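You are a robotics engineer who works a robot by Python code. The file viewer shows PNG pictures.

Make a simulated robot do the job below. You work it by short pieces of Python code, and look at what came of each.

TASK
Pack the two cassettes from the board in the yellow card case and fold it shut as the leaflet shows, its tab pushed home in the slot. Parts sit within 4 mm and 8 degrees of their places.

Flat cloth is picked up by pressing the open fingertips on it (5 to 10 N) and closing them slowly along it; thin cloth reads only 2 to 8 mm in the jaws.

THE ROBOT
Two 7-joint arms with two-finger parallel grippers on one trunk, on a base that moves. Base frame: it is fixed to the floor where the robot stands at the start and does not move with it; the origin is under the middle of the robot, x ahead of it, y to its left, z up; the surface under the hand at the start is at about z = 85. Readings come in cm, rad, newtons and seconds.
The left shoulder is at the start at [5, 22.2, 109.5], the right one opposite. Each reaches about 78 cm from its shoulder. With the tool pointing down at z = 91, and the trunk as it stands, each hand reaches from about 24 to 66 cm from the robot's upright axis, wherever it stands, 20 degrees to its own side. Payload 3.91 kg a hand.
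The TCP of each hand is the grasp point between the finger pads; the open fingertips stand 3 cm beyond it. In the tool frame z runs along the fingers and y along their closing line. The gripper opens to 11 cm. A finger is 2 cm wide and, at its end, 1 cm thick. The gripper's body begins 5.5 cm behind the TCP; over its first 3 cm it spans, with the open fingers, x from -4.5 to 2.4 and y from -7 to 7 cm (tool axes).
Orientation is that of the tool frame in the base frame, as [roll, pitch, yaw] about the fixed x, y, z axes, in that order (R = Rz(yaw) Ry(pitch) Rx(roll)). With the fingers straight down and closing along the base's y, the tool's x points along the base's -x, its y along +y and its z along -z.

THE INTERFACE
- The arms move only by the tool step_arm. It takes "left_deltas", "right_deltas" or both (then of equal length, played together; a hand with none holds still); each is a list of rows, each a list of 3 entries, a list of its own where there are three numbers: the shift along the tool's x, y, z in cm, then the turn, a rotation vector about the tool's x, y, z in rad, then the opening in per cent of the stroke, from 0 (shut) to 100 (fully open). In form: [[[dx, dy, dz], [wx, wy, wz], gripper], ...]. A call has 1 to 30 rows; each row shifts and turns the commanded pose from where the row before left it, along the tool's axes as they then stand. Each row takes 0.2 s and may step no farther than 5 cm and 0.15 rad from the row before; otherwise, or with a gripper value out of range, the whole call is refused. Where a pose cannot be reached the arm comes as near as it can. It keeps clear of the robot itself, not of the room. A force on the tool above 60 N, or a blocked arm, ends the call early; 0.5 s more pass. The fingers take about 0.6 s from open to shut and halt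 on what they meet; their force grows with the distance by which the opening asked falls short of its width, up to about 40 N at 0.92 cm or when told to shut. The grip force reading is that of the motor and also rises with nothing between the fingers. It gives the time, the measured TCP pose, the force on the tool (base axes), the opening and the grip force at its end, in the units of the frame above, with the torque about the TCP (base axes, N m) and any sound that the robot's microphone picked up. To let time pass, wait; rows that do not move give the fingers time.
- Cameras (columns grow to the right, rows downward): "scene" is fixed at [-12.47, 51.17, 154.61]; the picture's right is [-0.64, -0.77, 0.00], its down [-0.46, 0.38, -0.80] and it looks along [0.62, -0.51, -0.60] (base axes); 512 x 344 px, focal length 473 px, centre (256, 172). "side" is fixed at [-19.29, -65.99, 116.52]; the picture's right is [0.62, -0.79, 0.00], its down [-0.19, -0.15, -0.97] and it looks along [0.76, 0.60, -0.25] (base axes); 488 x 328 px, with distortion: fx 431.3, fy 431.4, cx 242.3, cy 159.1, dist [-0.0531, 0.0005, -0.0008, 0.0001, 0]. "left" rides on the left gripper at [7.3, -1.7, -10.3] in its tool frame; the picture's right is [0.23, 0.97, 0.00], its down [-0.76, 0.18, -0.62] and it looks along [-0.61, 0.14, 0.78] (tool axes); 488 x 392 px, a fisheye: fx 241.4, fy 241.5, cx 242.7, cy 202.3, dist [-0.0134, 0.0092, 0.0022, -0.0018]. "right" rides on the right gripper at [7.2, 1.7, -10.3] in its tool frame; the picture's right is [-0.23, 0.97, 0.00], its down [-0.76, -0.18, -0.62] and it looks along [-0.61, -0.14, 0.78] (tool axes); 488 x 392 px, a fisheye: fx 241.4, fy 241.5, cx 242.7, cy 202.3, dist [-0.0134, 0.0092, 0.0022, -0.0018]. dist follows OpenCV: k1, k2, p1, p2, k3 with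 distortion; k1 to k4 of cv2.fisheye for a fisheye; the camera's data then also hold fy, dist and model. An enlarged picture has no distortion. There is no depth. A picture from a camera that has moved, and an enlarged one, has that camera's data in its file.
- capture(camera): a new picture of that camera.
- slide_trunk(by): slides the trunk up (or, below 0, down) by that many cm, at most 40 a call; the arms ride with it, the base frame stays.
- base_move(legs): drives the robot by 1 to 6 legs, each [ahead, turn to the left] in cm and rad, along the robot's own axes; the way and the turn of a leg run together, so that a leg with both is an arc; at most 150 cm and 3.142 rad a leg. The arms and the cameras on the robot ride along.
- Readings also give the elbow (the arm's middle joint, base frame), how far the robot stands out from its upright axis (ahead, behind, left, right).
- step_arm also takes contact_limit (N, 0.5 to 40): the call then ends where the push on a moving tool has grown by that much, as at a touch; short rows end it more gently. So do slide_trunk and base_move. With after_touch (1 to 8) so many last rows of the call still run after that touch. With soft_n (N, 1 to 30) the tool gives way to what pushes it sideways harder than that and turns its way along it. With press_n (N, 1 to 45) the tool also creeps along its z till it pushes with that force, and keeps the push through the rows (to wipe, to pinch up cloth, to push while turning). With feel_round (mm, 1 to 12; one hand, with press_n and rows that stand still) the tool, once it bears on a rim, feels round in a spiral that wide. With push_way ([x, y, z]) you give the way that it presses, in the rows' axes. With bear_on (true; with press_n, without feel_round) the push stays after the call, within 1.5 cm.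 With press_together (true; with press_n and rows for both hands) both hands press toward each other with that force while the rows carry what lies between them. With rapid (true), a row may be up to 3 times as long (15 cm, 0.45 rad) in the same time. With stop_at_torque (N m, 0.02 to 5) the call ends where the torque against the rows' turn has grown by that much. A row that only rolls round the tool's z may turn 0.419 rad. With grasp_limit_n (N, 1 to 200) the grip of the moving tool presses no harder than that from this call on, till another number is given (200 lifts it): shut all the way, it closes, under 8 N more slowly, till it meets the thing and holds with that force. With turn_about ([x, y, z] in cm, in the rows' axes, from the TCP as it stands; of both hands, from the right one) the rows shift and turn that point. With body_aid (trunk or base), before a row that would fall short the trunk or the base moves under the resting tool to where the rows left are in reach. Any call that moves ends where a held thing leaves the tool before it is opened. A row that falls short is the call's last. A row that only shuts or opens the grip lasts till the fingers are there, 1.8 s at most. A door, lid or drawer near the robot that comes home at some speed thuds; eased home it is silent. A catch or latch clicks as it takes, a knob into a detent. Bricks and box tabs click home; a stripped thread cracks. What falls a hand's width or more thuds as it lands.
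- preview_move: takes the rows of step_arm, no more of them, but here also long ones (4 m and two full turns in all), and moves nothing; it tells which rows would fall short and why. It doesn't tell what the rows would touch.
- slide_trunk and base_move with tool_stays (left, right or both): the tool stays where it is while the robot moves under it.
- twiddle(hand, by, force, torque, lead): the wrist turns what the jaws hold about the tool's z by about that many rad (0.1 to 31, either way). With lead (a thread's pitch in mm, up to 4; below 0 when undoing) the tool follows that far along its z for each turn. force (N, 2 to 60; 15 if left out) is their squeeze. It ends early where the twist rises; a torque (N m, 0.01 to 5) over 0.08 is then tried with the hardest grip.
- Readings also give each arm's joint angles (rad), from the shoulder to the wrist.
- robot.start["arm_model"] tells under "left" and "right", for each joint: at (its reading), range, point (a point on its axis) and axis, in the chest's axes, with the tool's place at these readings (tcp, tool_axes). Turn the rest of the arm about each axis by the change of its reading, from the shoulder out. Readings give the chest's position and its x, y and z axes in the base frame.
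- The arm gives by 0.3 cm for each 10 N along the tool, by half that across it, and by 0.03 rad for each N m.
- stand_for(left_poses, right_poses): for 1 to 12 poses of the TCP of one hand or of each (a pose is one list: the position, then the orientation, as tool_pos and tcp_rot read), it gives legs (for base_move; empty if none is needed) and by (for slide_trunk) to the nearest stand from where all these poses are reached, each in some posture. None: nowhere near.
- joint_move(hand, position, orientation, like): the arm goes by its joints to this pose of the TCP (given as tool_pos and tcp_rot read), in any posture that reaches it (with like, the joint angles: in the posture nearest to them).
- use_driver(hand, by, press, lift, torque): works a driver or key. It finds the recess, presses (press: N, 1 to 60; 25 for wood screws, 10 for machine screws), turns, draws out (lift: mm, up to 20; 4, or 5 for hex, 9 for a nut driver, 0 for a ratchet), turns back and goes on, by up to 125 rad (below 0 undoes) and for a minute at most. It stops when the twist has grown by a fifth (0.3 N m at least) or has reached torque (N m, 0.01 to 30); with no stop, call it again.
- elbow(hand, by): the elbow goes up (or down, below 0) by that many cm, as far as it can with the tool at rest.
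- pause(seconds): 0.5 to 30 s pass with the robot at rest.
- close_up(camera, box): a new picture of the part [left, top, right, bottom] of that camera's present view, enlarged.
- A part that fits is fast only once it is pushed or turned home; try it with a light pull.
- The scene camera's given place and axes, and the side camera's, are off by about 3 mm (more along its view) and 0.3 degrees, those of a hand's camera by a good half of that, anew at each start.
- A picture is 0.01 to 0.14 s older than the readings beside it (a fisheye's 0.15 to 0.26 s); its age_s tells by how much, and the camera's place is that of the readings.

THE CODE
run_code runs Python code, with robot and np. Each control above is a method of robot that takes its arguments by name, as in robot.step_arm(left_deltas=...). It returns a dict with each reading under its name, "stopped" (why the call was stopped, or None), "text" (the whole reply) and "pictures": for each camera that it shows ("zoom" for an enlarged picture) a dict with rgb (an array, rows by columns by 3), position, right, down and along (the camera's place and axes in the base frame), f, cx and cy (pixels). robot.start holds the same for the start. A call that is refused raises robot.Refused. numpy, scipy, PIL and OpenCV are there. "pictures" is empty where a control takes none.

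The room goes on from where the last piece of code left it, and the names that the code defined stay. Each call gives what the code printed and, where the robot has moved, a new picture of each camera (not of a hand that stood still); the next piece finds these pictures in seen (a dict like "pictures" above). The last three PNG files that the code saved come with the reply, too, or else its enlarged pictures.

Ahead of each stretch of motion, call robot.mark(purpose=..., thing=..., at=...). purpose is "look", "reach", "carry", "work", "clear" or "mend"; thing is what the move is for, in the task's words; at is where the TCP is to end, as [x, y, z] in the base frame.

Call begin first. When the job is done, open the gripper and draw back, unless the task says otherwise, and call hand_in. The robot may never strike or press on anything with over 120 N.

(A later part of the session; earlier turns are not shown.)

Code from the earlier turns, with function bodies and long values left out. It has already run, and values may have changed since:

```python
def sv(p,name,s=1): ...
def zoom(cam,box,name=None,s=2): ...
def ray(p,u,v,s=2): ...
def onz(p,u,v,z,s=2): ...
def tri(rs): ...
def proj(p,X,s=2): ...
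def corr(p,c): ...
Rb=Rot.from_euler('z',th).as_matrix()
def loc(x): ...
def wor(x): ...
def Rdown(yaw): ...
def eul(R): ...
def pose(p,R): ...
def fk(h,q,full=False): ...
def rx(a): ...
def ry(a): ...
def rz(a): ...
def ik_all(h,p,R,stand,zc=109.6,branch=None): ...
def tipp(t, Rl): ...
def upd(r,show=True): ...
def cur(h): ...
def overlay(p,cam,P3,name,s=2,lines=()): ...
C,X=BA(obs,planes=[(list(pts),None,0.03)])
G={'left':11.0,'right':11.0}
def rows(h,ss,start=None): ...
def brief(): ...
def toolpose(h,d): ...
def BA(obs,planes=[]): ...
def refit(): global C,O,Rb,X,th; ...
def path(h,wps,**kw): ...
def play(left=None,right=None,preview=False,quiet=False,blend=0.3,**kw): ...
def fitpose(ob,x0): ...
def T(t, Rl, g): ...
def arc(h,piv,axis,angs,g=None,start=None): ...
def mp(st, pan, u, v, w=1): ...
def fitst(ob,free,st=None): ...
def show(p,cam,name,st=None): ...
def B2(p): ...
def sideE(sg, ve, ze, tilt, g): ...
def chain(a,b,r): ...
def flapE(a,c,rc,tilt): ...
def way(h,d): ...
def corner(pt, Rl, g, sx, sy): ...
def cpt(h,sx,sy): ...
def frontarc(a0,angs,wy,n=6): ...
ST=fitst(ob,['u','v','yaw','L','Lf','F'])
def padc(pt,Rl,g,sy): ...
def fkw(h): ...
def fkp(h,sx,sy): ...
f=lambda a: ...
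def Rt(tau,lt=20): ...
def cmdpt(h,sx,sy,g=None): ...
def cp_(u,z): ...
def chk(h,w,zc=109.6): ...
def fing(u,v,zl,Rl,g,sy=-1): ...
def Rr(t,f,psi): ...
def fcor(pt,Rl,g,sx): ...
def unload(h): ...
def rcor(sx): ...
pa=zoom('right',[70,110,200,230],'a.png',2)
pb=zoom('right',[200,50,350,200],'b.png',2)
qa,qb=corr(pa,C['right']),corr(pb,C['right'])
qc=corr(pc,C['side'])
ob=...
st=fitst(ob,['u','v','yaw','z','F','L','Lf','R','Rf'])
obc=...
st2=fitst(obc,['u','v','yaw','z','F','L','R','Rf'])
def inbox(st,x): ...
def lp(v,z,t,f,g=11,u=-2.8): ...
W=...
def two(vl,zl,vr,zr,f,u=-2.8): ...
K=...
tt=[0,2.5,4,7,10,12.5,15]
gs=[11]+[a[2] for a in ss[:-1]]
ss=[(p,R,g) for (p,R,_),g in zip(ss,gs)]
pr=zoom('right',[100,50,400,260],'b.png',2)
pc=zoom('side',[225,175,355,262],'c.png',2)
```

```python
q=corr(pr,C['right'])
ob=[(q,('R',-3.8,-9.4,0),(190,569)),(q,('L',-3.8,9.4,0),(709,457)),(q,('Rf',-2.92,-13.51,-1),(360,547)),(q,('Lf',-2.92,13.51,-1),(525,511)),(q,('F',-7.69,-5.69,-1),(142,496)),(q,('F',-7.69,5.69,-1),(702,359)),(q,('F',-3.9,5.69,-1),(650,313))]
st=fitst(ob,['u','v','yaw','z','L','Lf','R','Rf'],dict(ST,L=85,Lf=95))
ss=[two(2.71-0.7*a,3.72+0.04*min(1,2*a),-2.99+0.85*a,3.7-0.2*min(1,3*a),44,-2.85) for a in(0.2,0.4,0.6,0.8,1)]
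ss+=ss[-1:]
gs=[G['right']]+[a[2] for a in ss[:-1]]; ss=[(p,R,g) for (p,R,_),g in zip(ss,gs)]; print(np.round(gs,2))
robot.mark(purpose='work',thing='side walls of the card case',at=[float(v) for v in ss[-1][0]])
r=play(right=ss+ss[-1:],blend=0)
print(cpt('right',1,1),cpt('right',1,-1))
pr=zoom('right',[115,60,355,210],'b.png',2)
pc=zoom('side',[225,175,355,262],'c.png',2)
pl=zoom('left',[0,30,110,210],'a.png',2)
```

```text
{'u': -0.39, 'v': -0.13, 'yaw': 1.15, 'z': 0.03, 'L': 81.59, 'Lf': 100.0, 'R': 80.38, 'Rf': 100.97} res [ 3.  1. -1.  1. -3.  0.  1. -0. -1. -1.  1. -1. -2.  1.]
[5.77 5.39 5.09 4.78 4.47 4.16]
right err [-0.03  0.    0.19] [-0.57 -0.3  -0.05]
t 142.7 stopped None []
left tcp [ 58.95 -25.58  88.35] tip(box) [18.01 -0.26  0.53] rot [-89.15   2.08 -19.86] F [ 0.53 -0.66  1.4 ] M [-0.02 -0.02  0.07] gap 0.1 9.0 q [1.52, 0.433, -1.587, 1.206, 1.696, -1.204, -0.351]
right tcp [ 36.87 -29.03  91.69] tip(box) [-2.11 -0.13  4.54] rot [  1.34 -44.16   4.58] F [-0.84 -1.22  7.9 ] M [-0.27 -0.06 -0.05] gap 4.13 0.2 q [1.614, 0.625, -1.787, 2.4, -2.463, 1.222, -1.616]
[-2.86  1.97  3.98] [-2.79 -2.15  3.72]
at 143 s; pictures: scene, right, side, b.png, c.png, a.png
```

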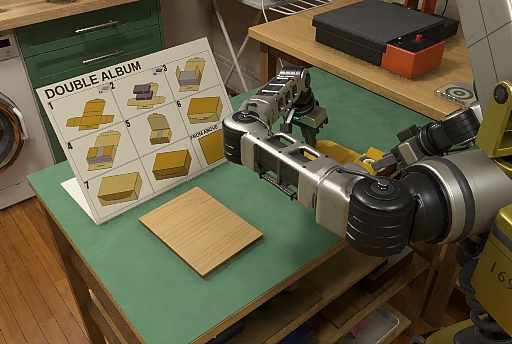

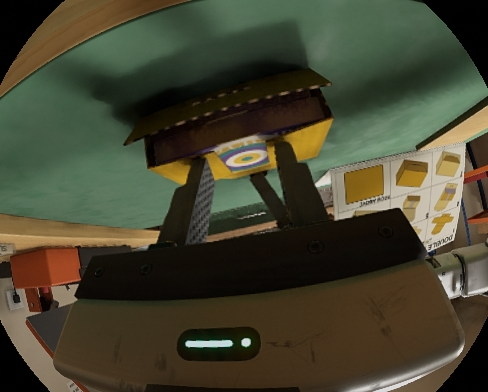

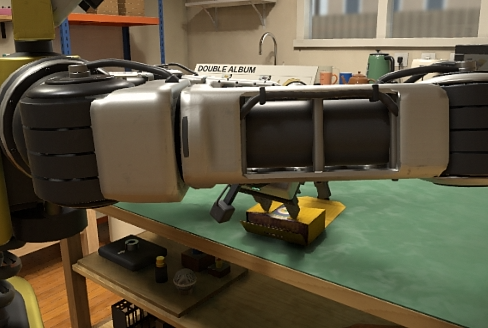

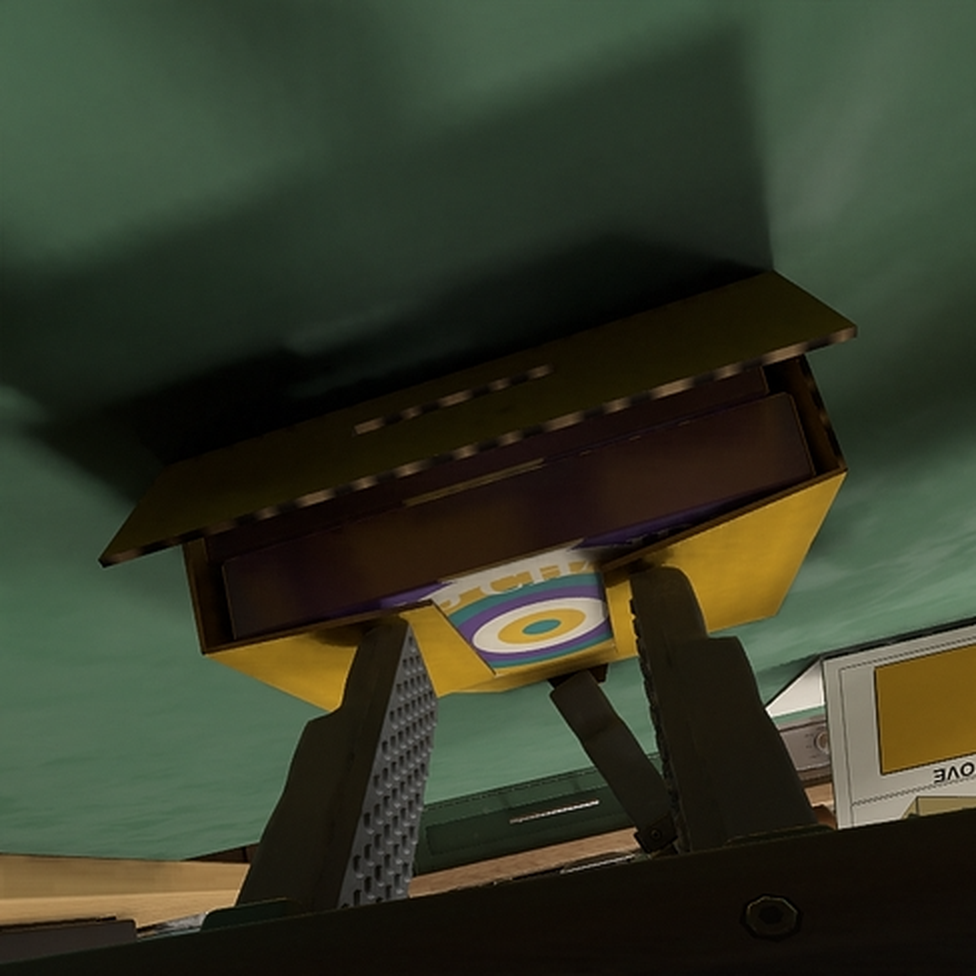

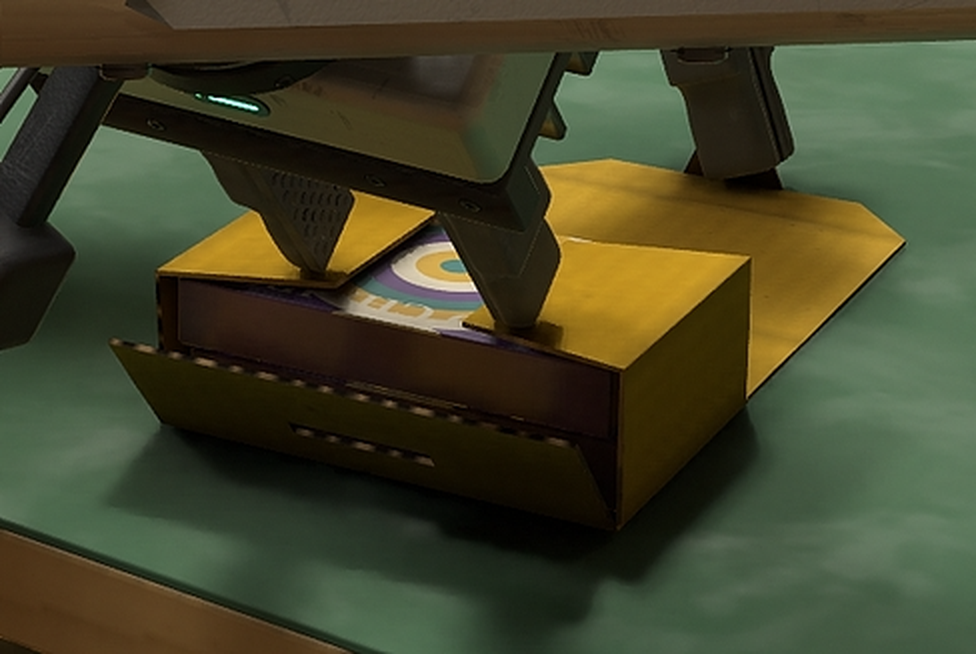

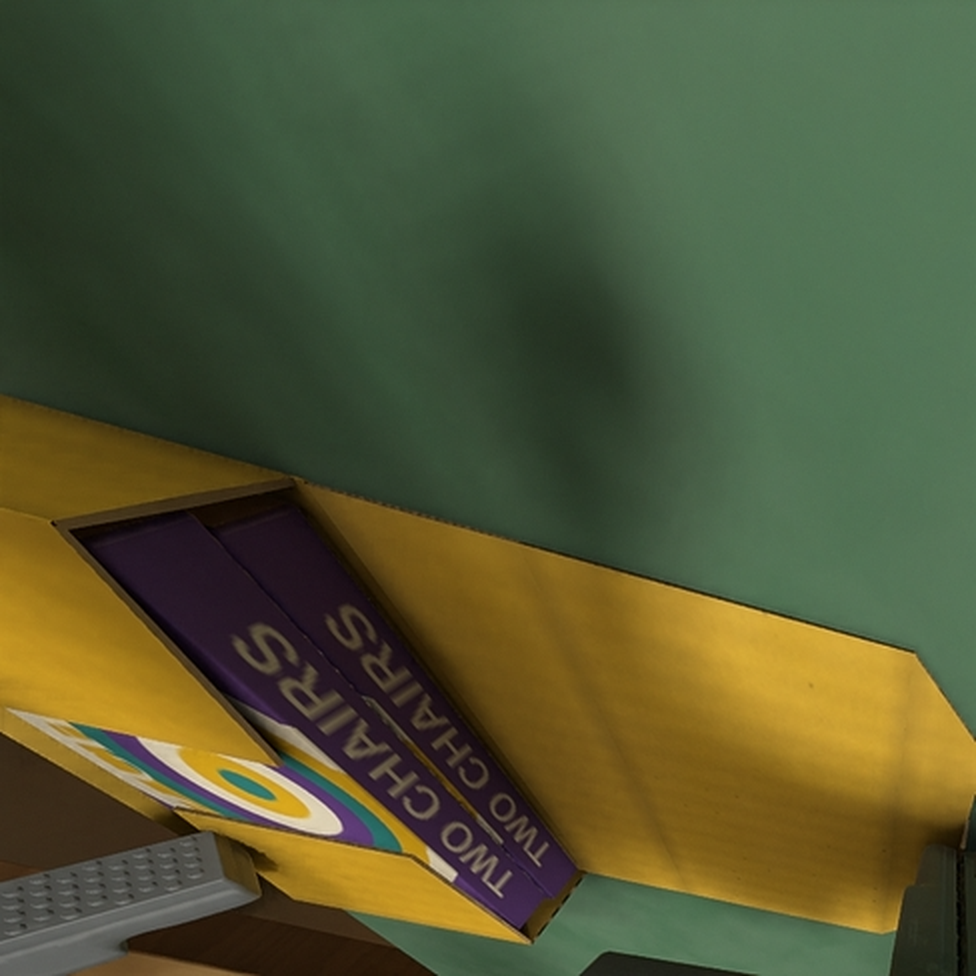

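```python
def br(p,name,gam=0.55):
    sv((np.asarray(p['rgb'])/255.)**gam*255,name,2)
pa=zoom('right',[118,115,188,185]); br(pa,'a.png')
pb=zoom('right',[275,62,345,132]); br(pb,'b.png')
br(pl,'c.png')
```

```text
at 143 s; pictures: a.png, b.png, c.png
```

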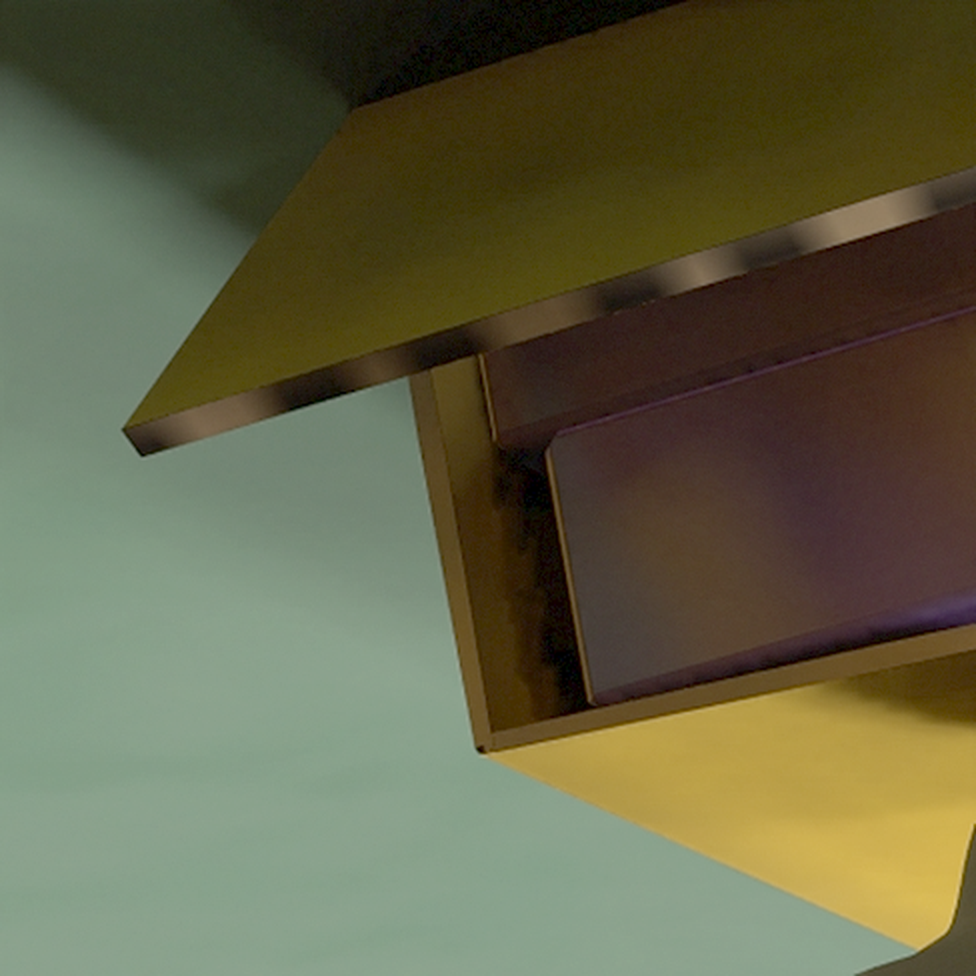

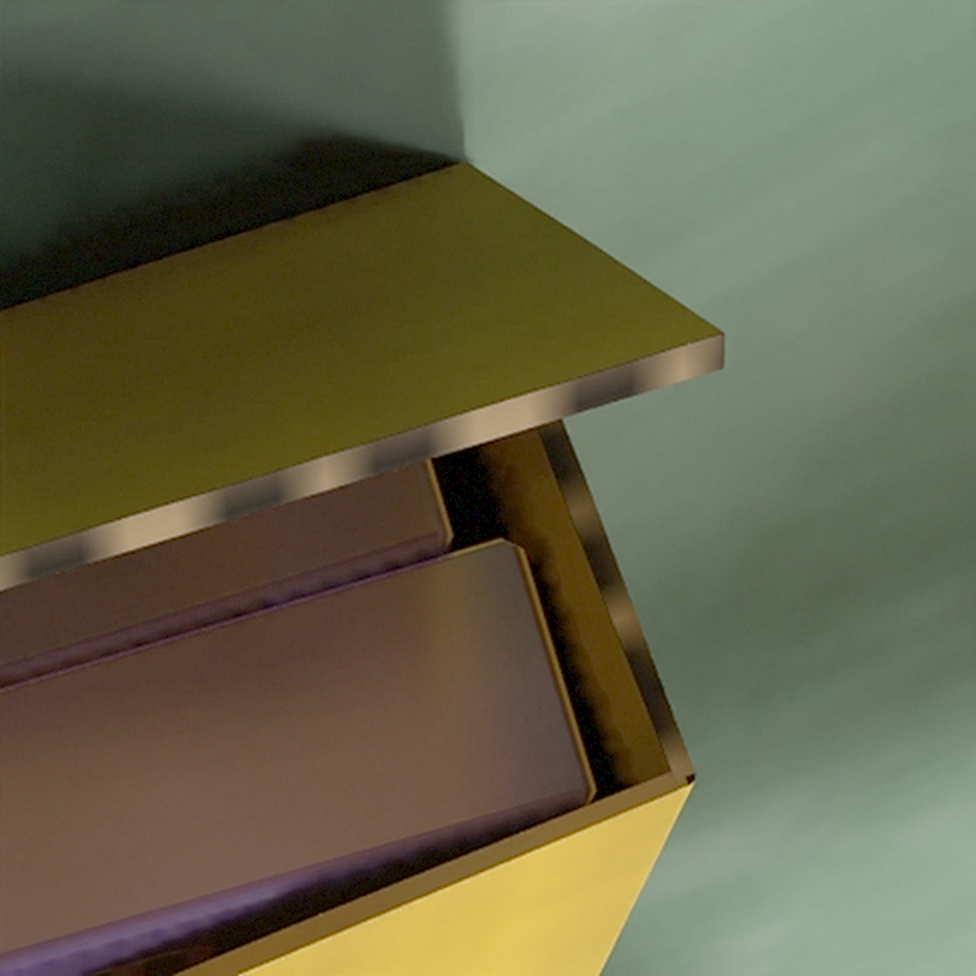

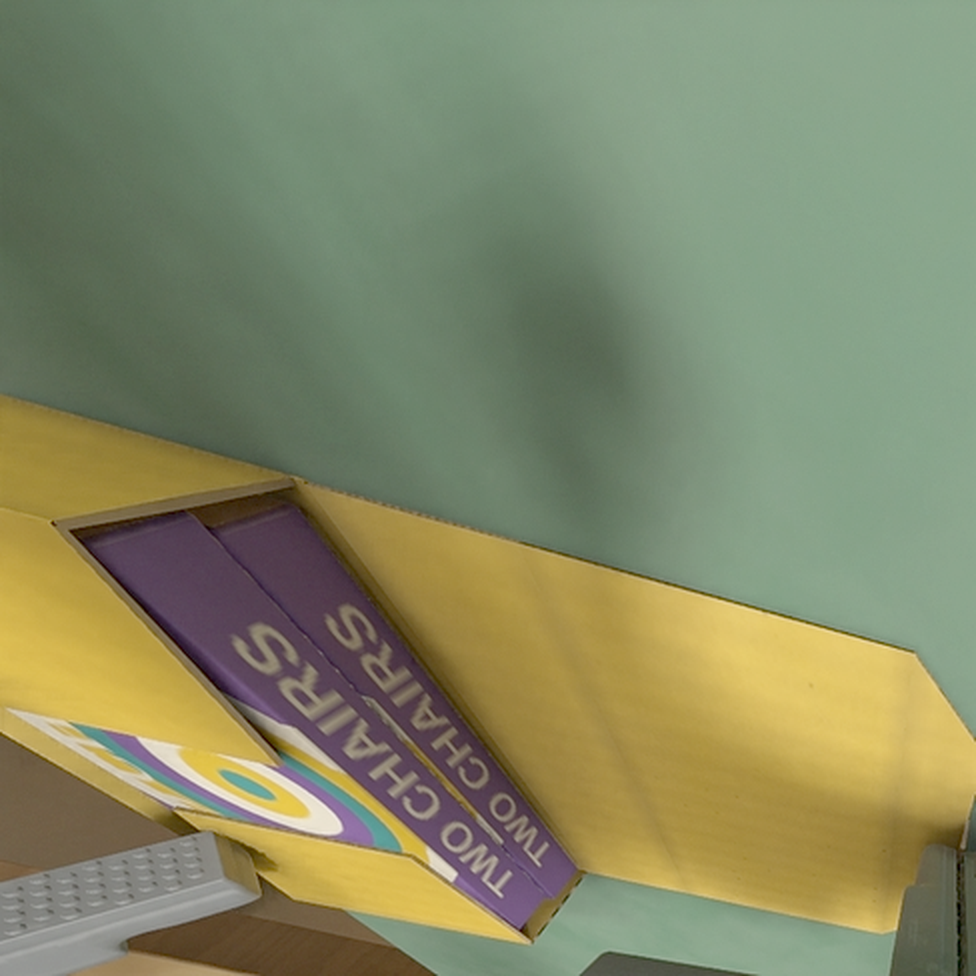

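```python
qa,qb=corr(pa,C['right']),corr(pb,C['right']); ql=corr(pl,C['left']); qc=corr(pc,C['side'])
ob=[(qa,('R',-3.8,-9.4,0),(484,745)),(qb,('L',-3.8,9.4,0),(683,776)),(qa,('F',-7.69,-5.69,-1),(121,430)),(qa,('F',-3.9,-5.69,-1),(353,110)),(qb,('F',-7.69,5.69,-1),(724,333)),(qb,('F',-3.9,5.69,-1),(465,161))]
st=fitst(ob,['u','v','yaw','z','L','R','F'],dict(ST,L=90,Lf=90,R=90,Rf=92))
def onu(st,q,px,u):
    o,d=ray(q,*px); a=inbox(st,o); b=inbox(st,o+d)-a; return a+b*(u-a[0])/b[0]-[0,0,st['z']]
print('top',[onu(st,q,a,-3.2) for q,a in((qa,(545,437)),(qa,(590,706)),(qb,(522,537)),(qb,(598,800)))])
print('bot',[onu(st,q,a,-3.2) for q,a in((qa,(495,447)),(qb,(453,538)))])
obl=[(ql,('L',3.8,9.4,0),(58,523)),(ql,('L',3.8,5.75,0),(296,480)),(ql,('R',3.8,-9.4,0),(532,941)),(ql,('R',3.8,-5.75,0),(583,874)),(ql,('lid',16.02,5.69,1),(917,655)),(ql,('lid',16.02,-5.69,1),(886,934))]
sl=fitst(obl,['u','v','yaw','z','L','R'],st)
print([inbox(sl,onz(ql,*a,85+z+sl['z'])) for a,z in(((296,502),0.1),((188,510),1.7),((209,529),1.7),((79,541),3.3))])
obc=[(qc,('R',-3.8,-9.4,0),(621,371)),(qc,('R',3.8,-9.4,0),(750,257)),(qc,('R',-3.8,-5.75,0),(620,527)),(qc,('L',-3.8,9.4,0),(158,272)),(qc,('lid',16.02,-5.69,1),(905,241)),(qc,('lip',18.2,-3.73,1),(861,202)),(qc,('F',-7.69,5.69,1),(112,337))]
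s2=fitst(obc,['u','v','yaw','z','F','L','R'],st)
print([inbox(s2,onz(qc,*a,85+z+s2['z'])) for a,z in(((181,341),1.7),((178,277),3.3))])
```

```text
{'u': -0.5, 'v': -0.17, 'yaw': 1.1, 'z': 0.04, 'L': 87.8, 'R': 91.71, 'F': 50.75} res [-1. -2. -0. -0. -4.  2.  5. -2.  1.  0. -1.  1.]
top [array([-3.2 , -5.31,  1.71]), array([-3.2 , -5.31,  3.34]), array([-3.2 ,  5.65,  1.74]), array([-3.2 ,  5.64,  3.38])]
bot [array([-3.2 , -5.62,  1.68]), array([-3.2 ,  5.3 ,  1.62])]
{'u': -0.4, 'v': -0.08, 'yaw': 1.18, 'z': 0.03, 'L': 87.16, 'R': 92.92} res [-1.  1.  2. -2. -3.  3.  5. -1. -1. -1. -3.  1.]
[array([3.49, 5.36, 0.13]), array([3.27, 5.54, 1.73]), array([3.34, 5.3 , 1.73]), array([3.21, 5.51, 3.33])]
{'u': -0.39, 'v': -0.09, 'yaw': 0.77, 'z': -0.07, 'F': 50.21, 'L': 87.55, 'R': 91.08} res [ 1. -1. -2.  2.  0. -0.  0. -0.  0. -1.  0.  2. -1. -0.]
[array([-3.09,  5.7 ,  1.63]), array([-3.1 ,  5.77,  3.23])]
at 143 s; pictures: none, as the robot has not moved
```

```python
pa=zoom('left',[0,45,60,105]); br(pa,'a.png')
pb=zoom('left',[35,150,95,210]); br(pb,'b.png')
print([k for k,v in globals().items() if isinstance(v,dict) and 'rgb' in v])
import os; print([f for f in os.listdir('.') if f.endswith('png')])
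```

```text
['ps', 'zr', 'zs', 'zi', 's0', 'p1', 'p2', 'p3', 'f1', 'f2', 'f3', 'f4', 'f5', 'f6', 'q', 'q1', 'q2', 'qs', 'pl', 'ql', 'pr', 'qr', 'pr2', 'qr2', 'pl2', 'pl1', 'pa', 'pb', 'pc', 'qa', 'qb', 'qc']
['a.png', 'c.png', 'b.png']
at 143 s; pictures: a.png, b.png
```

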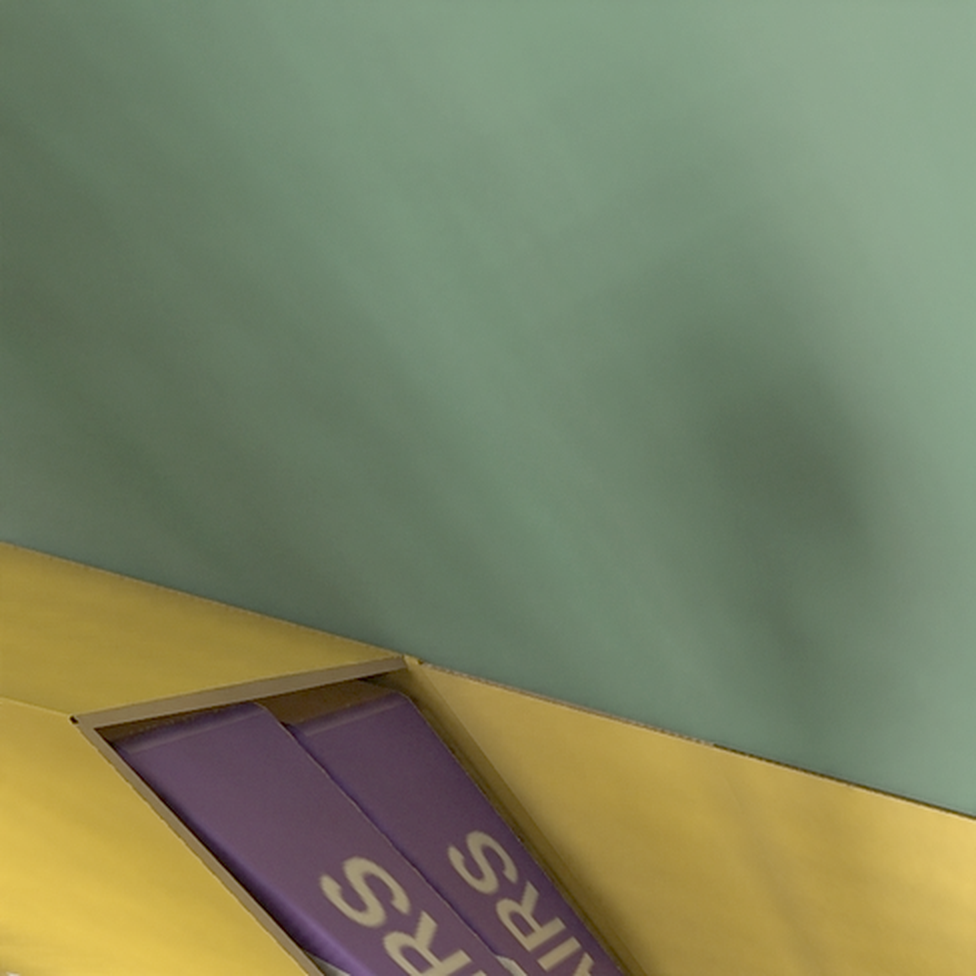

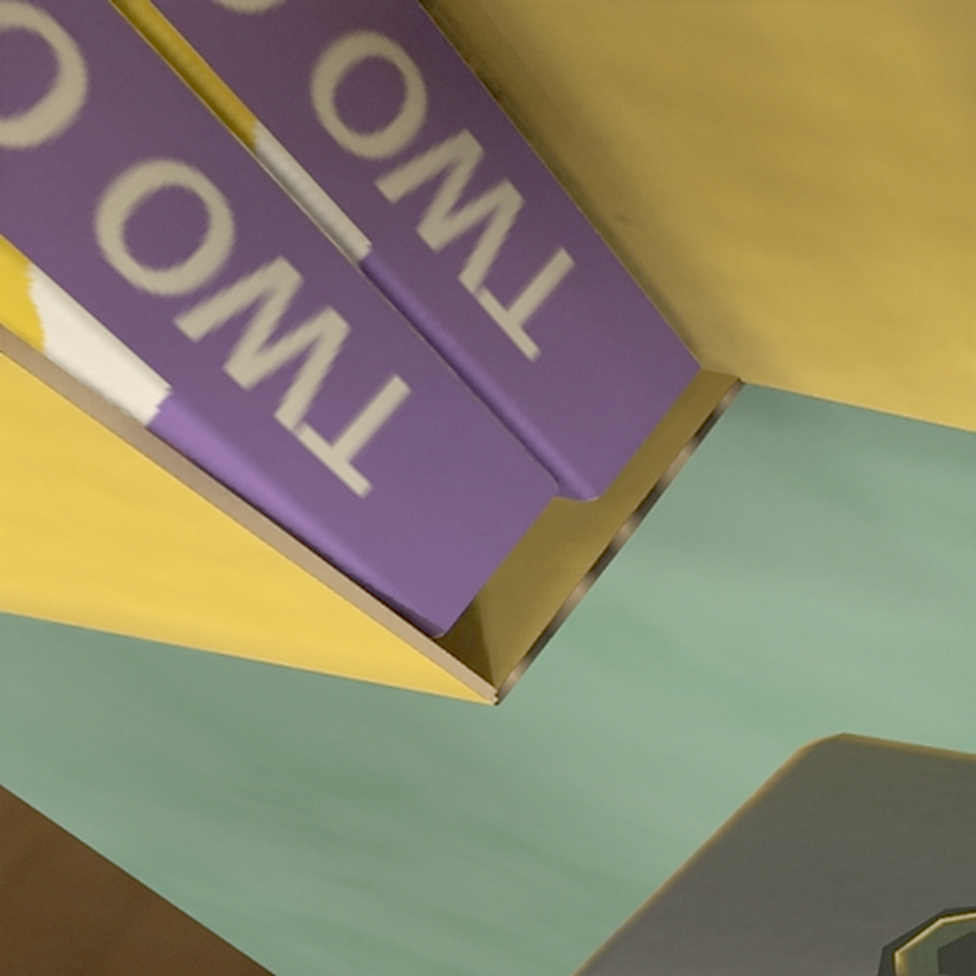

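```python
ST.update(st); ST['z']=0
from scipy.spatial import cKDTree
def boxpts(x,y,z,d=0.5):
    g=np.array(np.meshgrid(*[np.linspace(a,b,max(2,int((b-a)/d)+1)) for a,b in(x,y,z)])).reshape(3,-1).T
    m=np.zeros(len(g),bool)
    for i,(a,b) in enumerate((x,y,z)): m|=np.isclose(g[:,i],a)|np.isclose(g[:,i],b)
    return g[m]
def hand(h,w):
    p,R,g=w; sy=-1 if h=='left' else 1
    P=[boxpts((-4.5,2.4),(-7,7),(-9.5,-5.5)),boxpts((-4.5,4),(-4,4),(-22,-9.5)),boxpts((5.6,9),(1.7*sy-1.7,1.7*sy+1.7),(-12.8,-9.4))]
    for s in(-1,1):
        P+=[boxpts((-1,1),sorted((s*g/2,s*(g/2+1))),(0.5,3)),boxpts((-1,1),sorted((s*g/2,s*(g/2+1.5))),(-5.5,0.5))]
    return np.vstack(P)@R.T+p
def clear(wl,wr): return round(float(cKDTree(hand('left',wl)).query(hand('right',wr))[0].min()),1)
def Ech(B,l,lp_=0,r=2.18):
    a=np.radians([B,B+l,B+l+lp_]); return np.array([3.9+np.cos(a)@[4,8.12,r],0,np.sin(a)@[4,8.12,r]])
unload('left'); p0,R0=cur('left'); Yw=rz(1.0)
E0=np.array([17.99,0.15,-0.02])
def pinchpose(B,l,dl):
    E=E0+Yw@(Ech(B,l)-Ech(0,0)); Q=Rb@Yw@ry(-(B+l-dl))@Yw.T@Rb.T
    return wor(E)+Q@(p0-wor(E0)),Q@R0,0.0
wr=two(1.97,3.42,-2.17,3.45,44,-2.82); wr=(wr[0],wr[1],G['right'])
for B,l in((30,10),(40,12),(46,12),(52,13)):
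    w=pinchpose(B,l,4); print(B,l,loc(w[0]),clear(w,wr),chk('left',w))
s=np.cumsum([0.4,0.8]+[1]*7+[0.7,0.3]); s/=s[-1]
ssL=[pinchpose(46*a,12*a,4*a) for a in s]
play(left=ssL,preview=True)
```

```text
30 10 [13.17  0.68 11.41] 6.9 (np.float64(38.6), [-90, -80, -70, -60, -50, -40, -30, -20, -10, 0, 10, 20, 30, 40, 50, 60])
40 12 [10.68  0.63 13.03] 3.6 (np.float64(35.4), [-90, -80, -70, -60, -50, -40, -30, -20, -10, 0, 10, 20, 30, 40, 50, 60, 70])
46 12 [ 9.27  0.61 13.69] 1.9 (np.float64(34.1), [-90, -80, -70, -60, -50, -40, -30, -20, -10, 0, 10, 20, 30, 40, 50, 60, 70])
52 13 [ 7.62  0.58 14.22] 0.1 (np.float64(32.8), [-90, -80, -70, -60, -50, -40, -30, -20, -10, 0, 10, 20, 30, 40, 50, 60, 70, 80])
every row is in reach
at 143 s; pictures: scene, side
```

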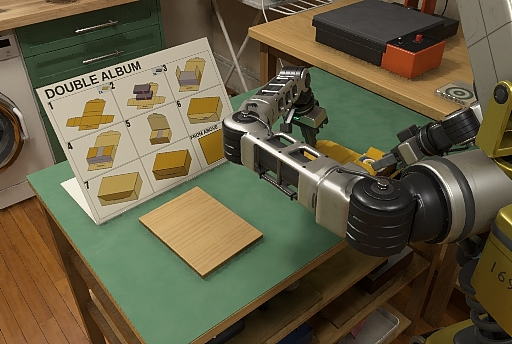

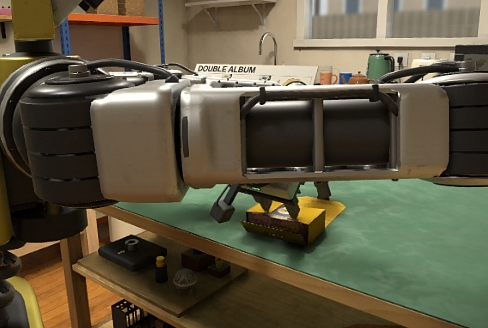

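```python
ssL=[pinchpose(43*a,12*a,4*a) for a in s]; ssL+=ssL[-1:]
ssR=path('right',[wr],n=2); ssR+=ssR[-1:]*(len(ssL)-2)
robot.mark(purpose='work',thing='back wall and lid of the card case',at=[float(v) for v in ssL[-1][0]])
r=play(left=ssL,right=ssR,blend=0)
pl=zoom('left',[20,20,400,260],'a.png',2)
pc=zoom('side',[200,130,380,262],'c.png',2)
ps=zoom('scene',[270,90,450,210],'b.png',2)
```

```text
left err [-0.05 -0.01  0.16] [-0.42  0.41  0.18]
right err [-0.04  0.06  0.23] [ 0.19 -0.44  0.04]
t 146.2 stopped None []
left tcp [ 50.83 -26.61  98.54] tip(box) [12.05 -0.37 11.66] rot [-110.1   -44.89  -27.61] F [ 0.33 -1.64 -0.1 ] M [-0.21 -0.03  0.05] gap 0.05 39.9 q [1.831, 0.401, -1.803, 1.993, 0.838, -1.442, 0.459]
right tcp [ 36.86 -28.78  91.52] tip(box) [-2.08 -0.02  4.38] rot [  1.46 -44.46   0.79] F [-0.41  0.85  6.9 ] M [ 0.07 -0.09  0.  ] gap 4.1 0.2 q [1.621, 0.574, -1.806, 2.396, -2.487, 1.292, -1.614]
at 146 s; pictures: scene, right, left, side, a.png, c.png, b.png
```

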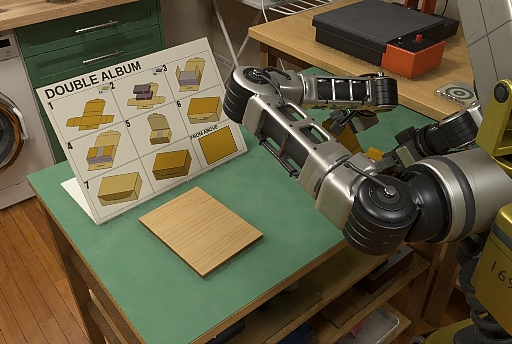

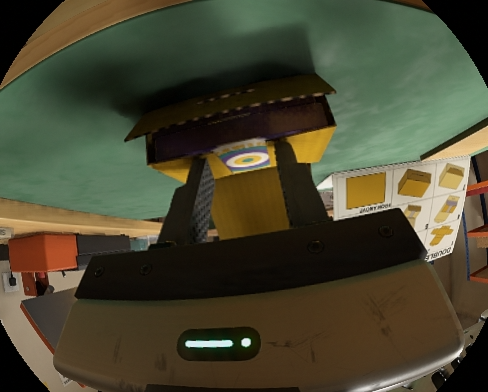

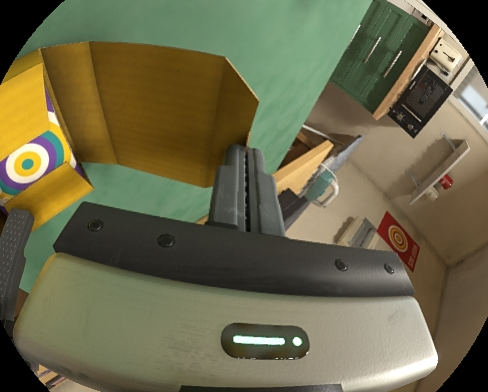

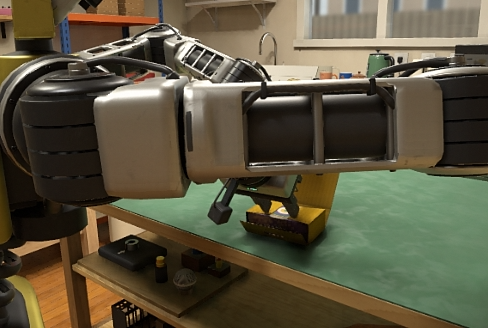

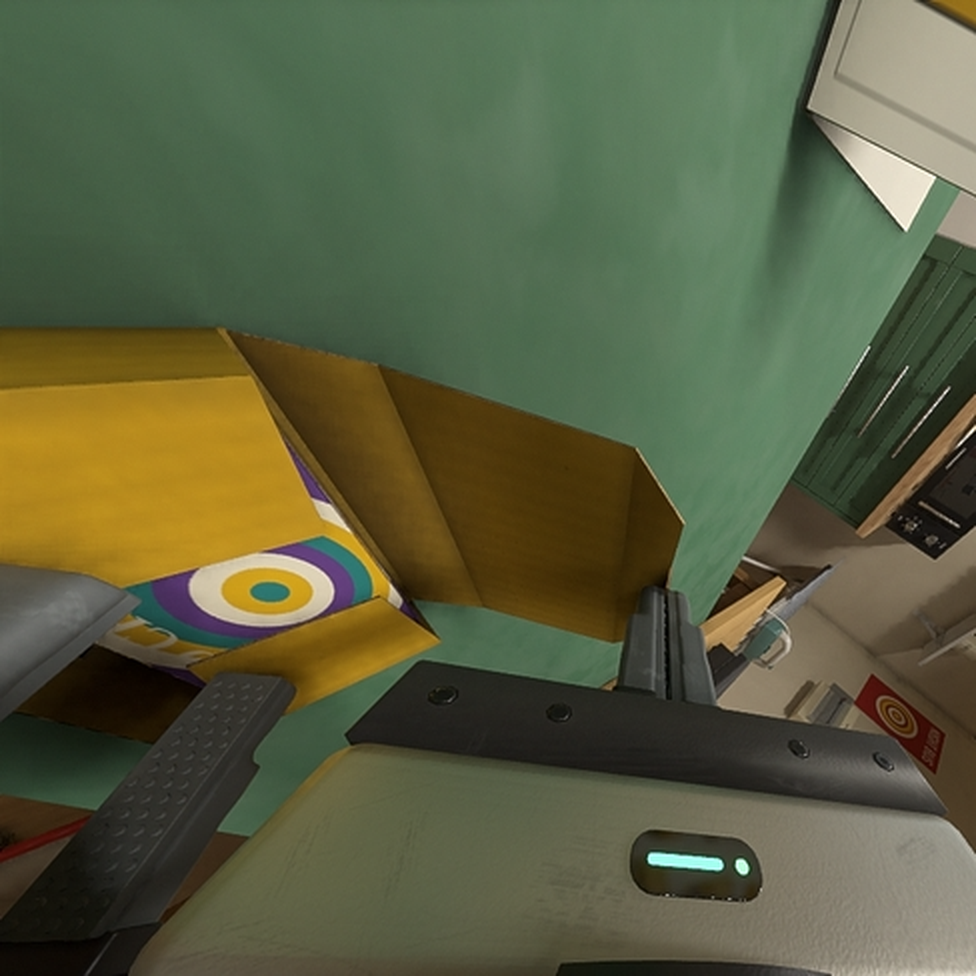

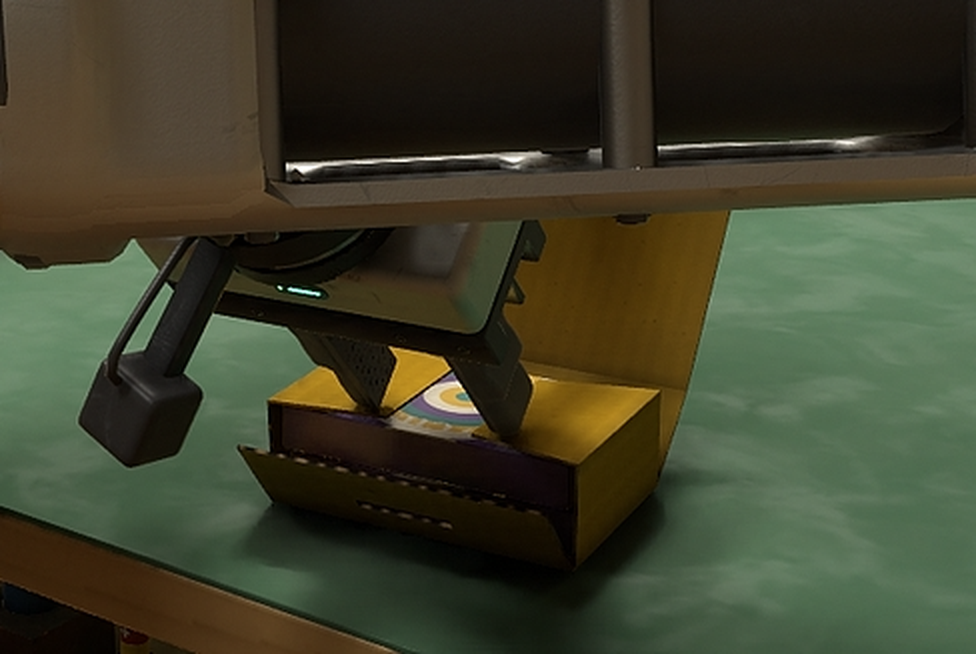

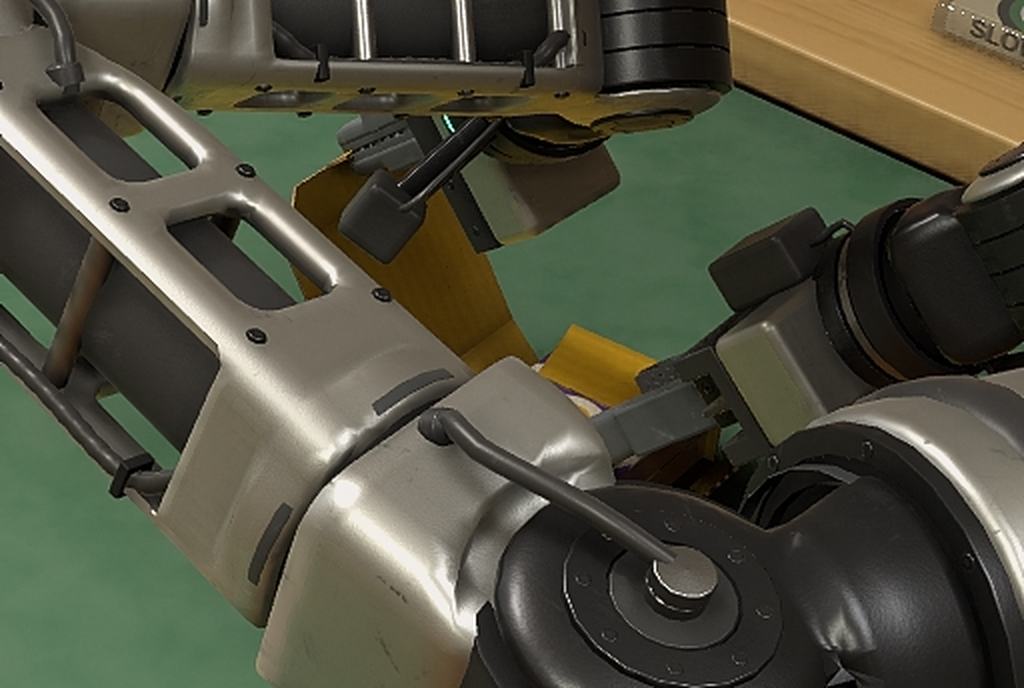

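```python
ql=corr(pl,C['left'])
obl=[(ql,('L',3.8,9.4,0),(251,376)),(ql,('L',3.8,5.75,0),(222,329)),(ql,('R',3.8,-9.4,0),(440,640)),(ql,('B',7.9,5.69,1),(378,365)),(ql,('B',7.9,-5.69,1),(481,607)),(ql,('lid',16.02,5.69,1),(635,449)),(ql,('lid',16.02,-5.69,1),(614,641)),(ql,('lip',18.2,3.73,1),(682,524))]
sl=fitst(obl,['u','v','yaw','z','B','lid','lip'],dict(ST,B=43,lid=12))
def hand(h,w):
    p,R,g=w; sy=-1 if h=='left' else 1
    P=[boxpts((-1.6,1.6),(-7,7),(-7,-5.5)),boxpts((-2.6,2.6),(-7,7),(-11,-7)),boxpts((-5,-2.4),(-3,3),(-11.5,-6.5)),boxpts((-4.2,4.2),(-4.2,4.2),(-22,-11)),boxpts((5.6,9),(1.7*sy-1.7,1.7*sy+1.7),(-12.8,-9.4))]
    for s in(-1,1):
        P+=[boxpts((-1,1),sorted((s*g/2,s*(g/2+1))),(0.5,3)),boxpts((-1,1),sorted((s*g/2,s*(g/2+1.5))),(-5.5,0.5))]
    return np.vstack(P)@R.T+p
wr=(*cur('right'),4.1)
for B,l,d in((43,12,4),(50,12,6),(54,12,8),(58,12,9)):
    w=pinchpose(B,l,d); print(B,l,loc(w[0]),clear(w,wr),chk('left',w)[0])
```

```text
{'u': -0.25, 'v': -0.14, 'yaw': 1.44, 'z': -0.22, 'B': 44.54, 'lid': 9.3, 'lip': 6.85} res [ 5.  2. -6. -3.  0. -1.  1.  2.  3.  1. -0. -1. -2.  1. -1. -0.]
43 12 [ 9.98  0.62 13.38] 2.3 34.7
50 12 [ 8.37  0.59 14.14] 0.7 33.5
54 12 [ 7.44  0.58 14.53] 0.1 32.9
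58 12 [ 6.44  0.56 14.81] 0.1 32.4
at 146 s; pictures: none, as the robot has not moved
```

```python
ss=[pinchpose(43*a,12*a,4*a) for a in(0.94,0.82,0.69,0.56,0.45,0.38)]
ss[-1]=(*ss[-1][:2],1.5)
def RLf(tau,lt=20): return Yw@Rt(tau,lt)
W=[T([17.2,-0.4,6.6],RLf(-8),1.5),T([19.3,-0.5,6.2],RLf(5),1.3),T([20.0,-0.6,4.0],RLf(14),0)]
s2_=path('left',W,start=ss[-1],vmax=1.5,wmax=0.12,rnd=0.5); 
s2_=[(p,R,1.5 if i<3 else 0.0) for i,(p,R,g) in enumerate(s2_)]
ss+=s2_+s2_[-1:]; print(len(ss),loc(ss[5][0]+3*ss[5][1][:,2]), ss[-1][0]-19*ss[-1][1][:,2])
assert play(left=ss,preview=True)
robot.mark(purpose='reach',thing='lid of the card case',at=[float(v) for v in ss[-1][0]])
r=play(left=ss,grasp_limit_n=200)
pl=zoom('left',[20,20,330,230],'a.png',2)
pc=zoom('side',[230,160,380,262],'c.png',2)
pr=zoom('right',[190,130,310,250],'b.png',2)
```

```text
14 [16.99 -0.27  5.3 ] [ 64.99 -18.64 109.06]
every row is in reach
left err [-0.15 -0.    0.01] [-0.22  0.3  -0.32]
t 149.2 stopped None []
left tcp [ 61.36 -25.65  91.75] tip(box) [19.82 -0.61  4.02] rot [-84.36  13.2  -20.92] F [-0.03 -0.3   0.  ] M [-0.02 -0.02  0.01] gap 0.01 28.8 q [1.532, 0.295, -1.484, 0.803, 1.89, -1.438, -0.565]
right tcp [ 36.85 -28.77  91.52] tip(box) [-2.09 -0.01  4.38] rot [  1.51 -44.57   0.75] F [ 0.45 -0.45  7.6 ] M [ 0.06 -0.08  0.02] gap 4.1 0.0 q [1.623, 0.574, -1.806, 2.398, -2.485, 1.29, -1.616]
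at 149 s; pictures: scene, left, side, a.png, c.png, b.png
```

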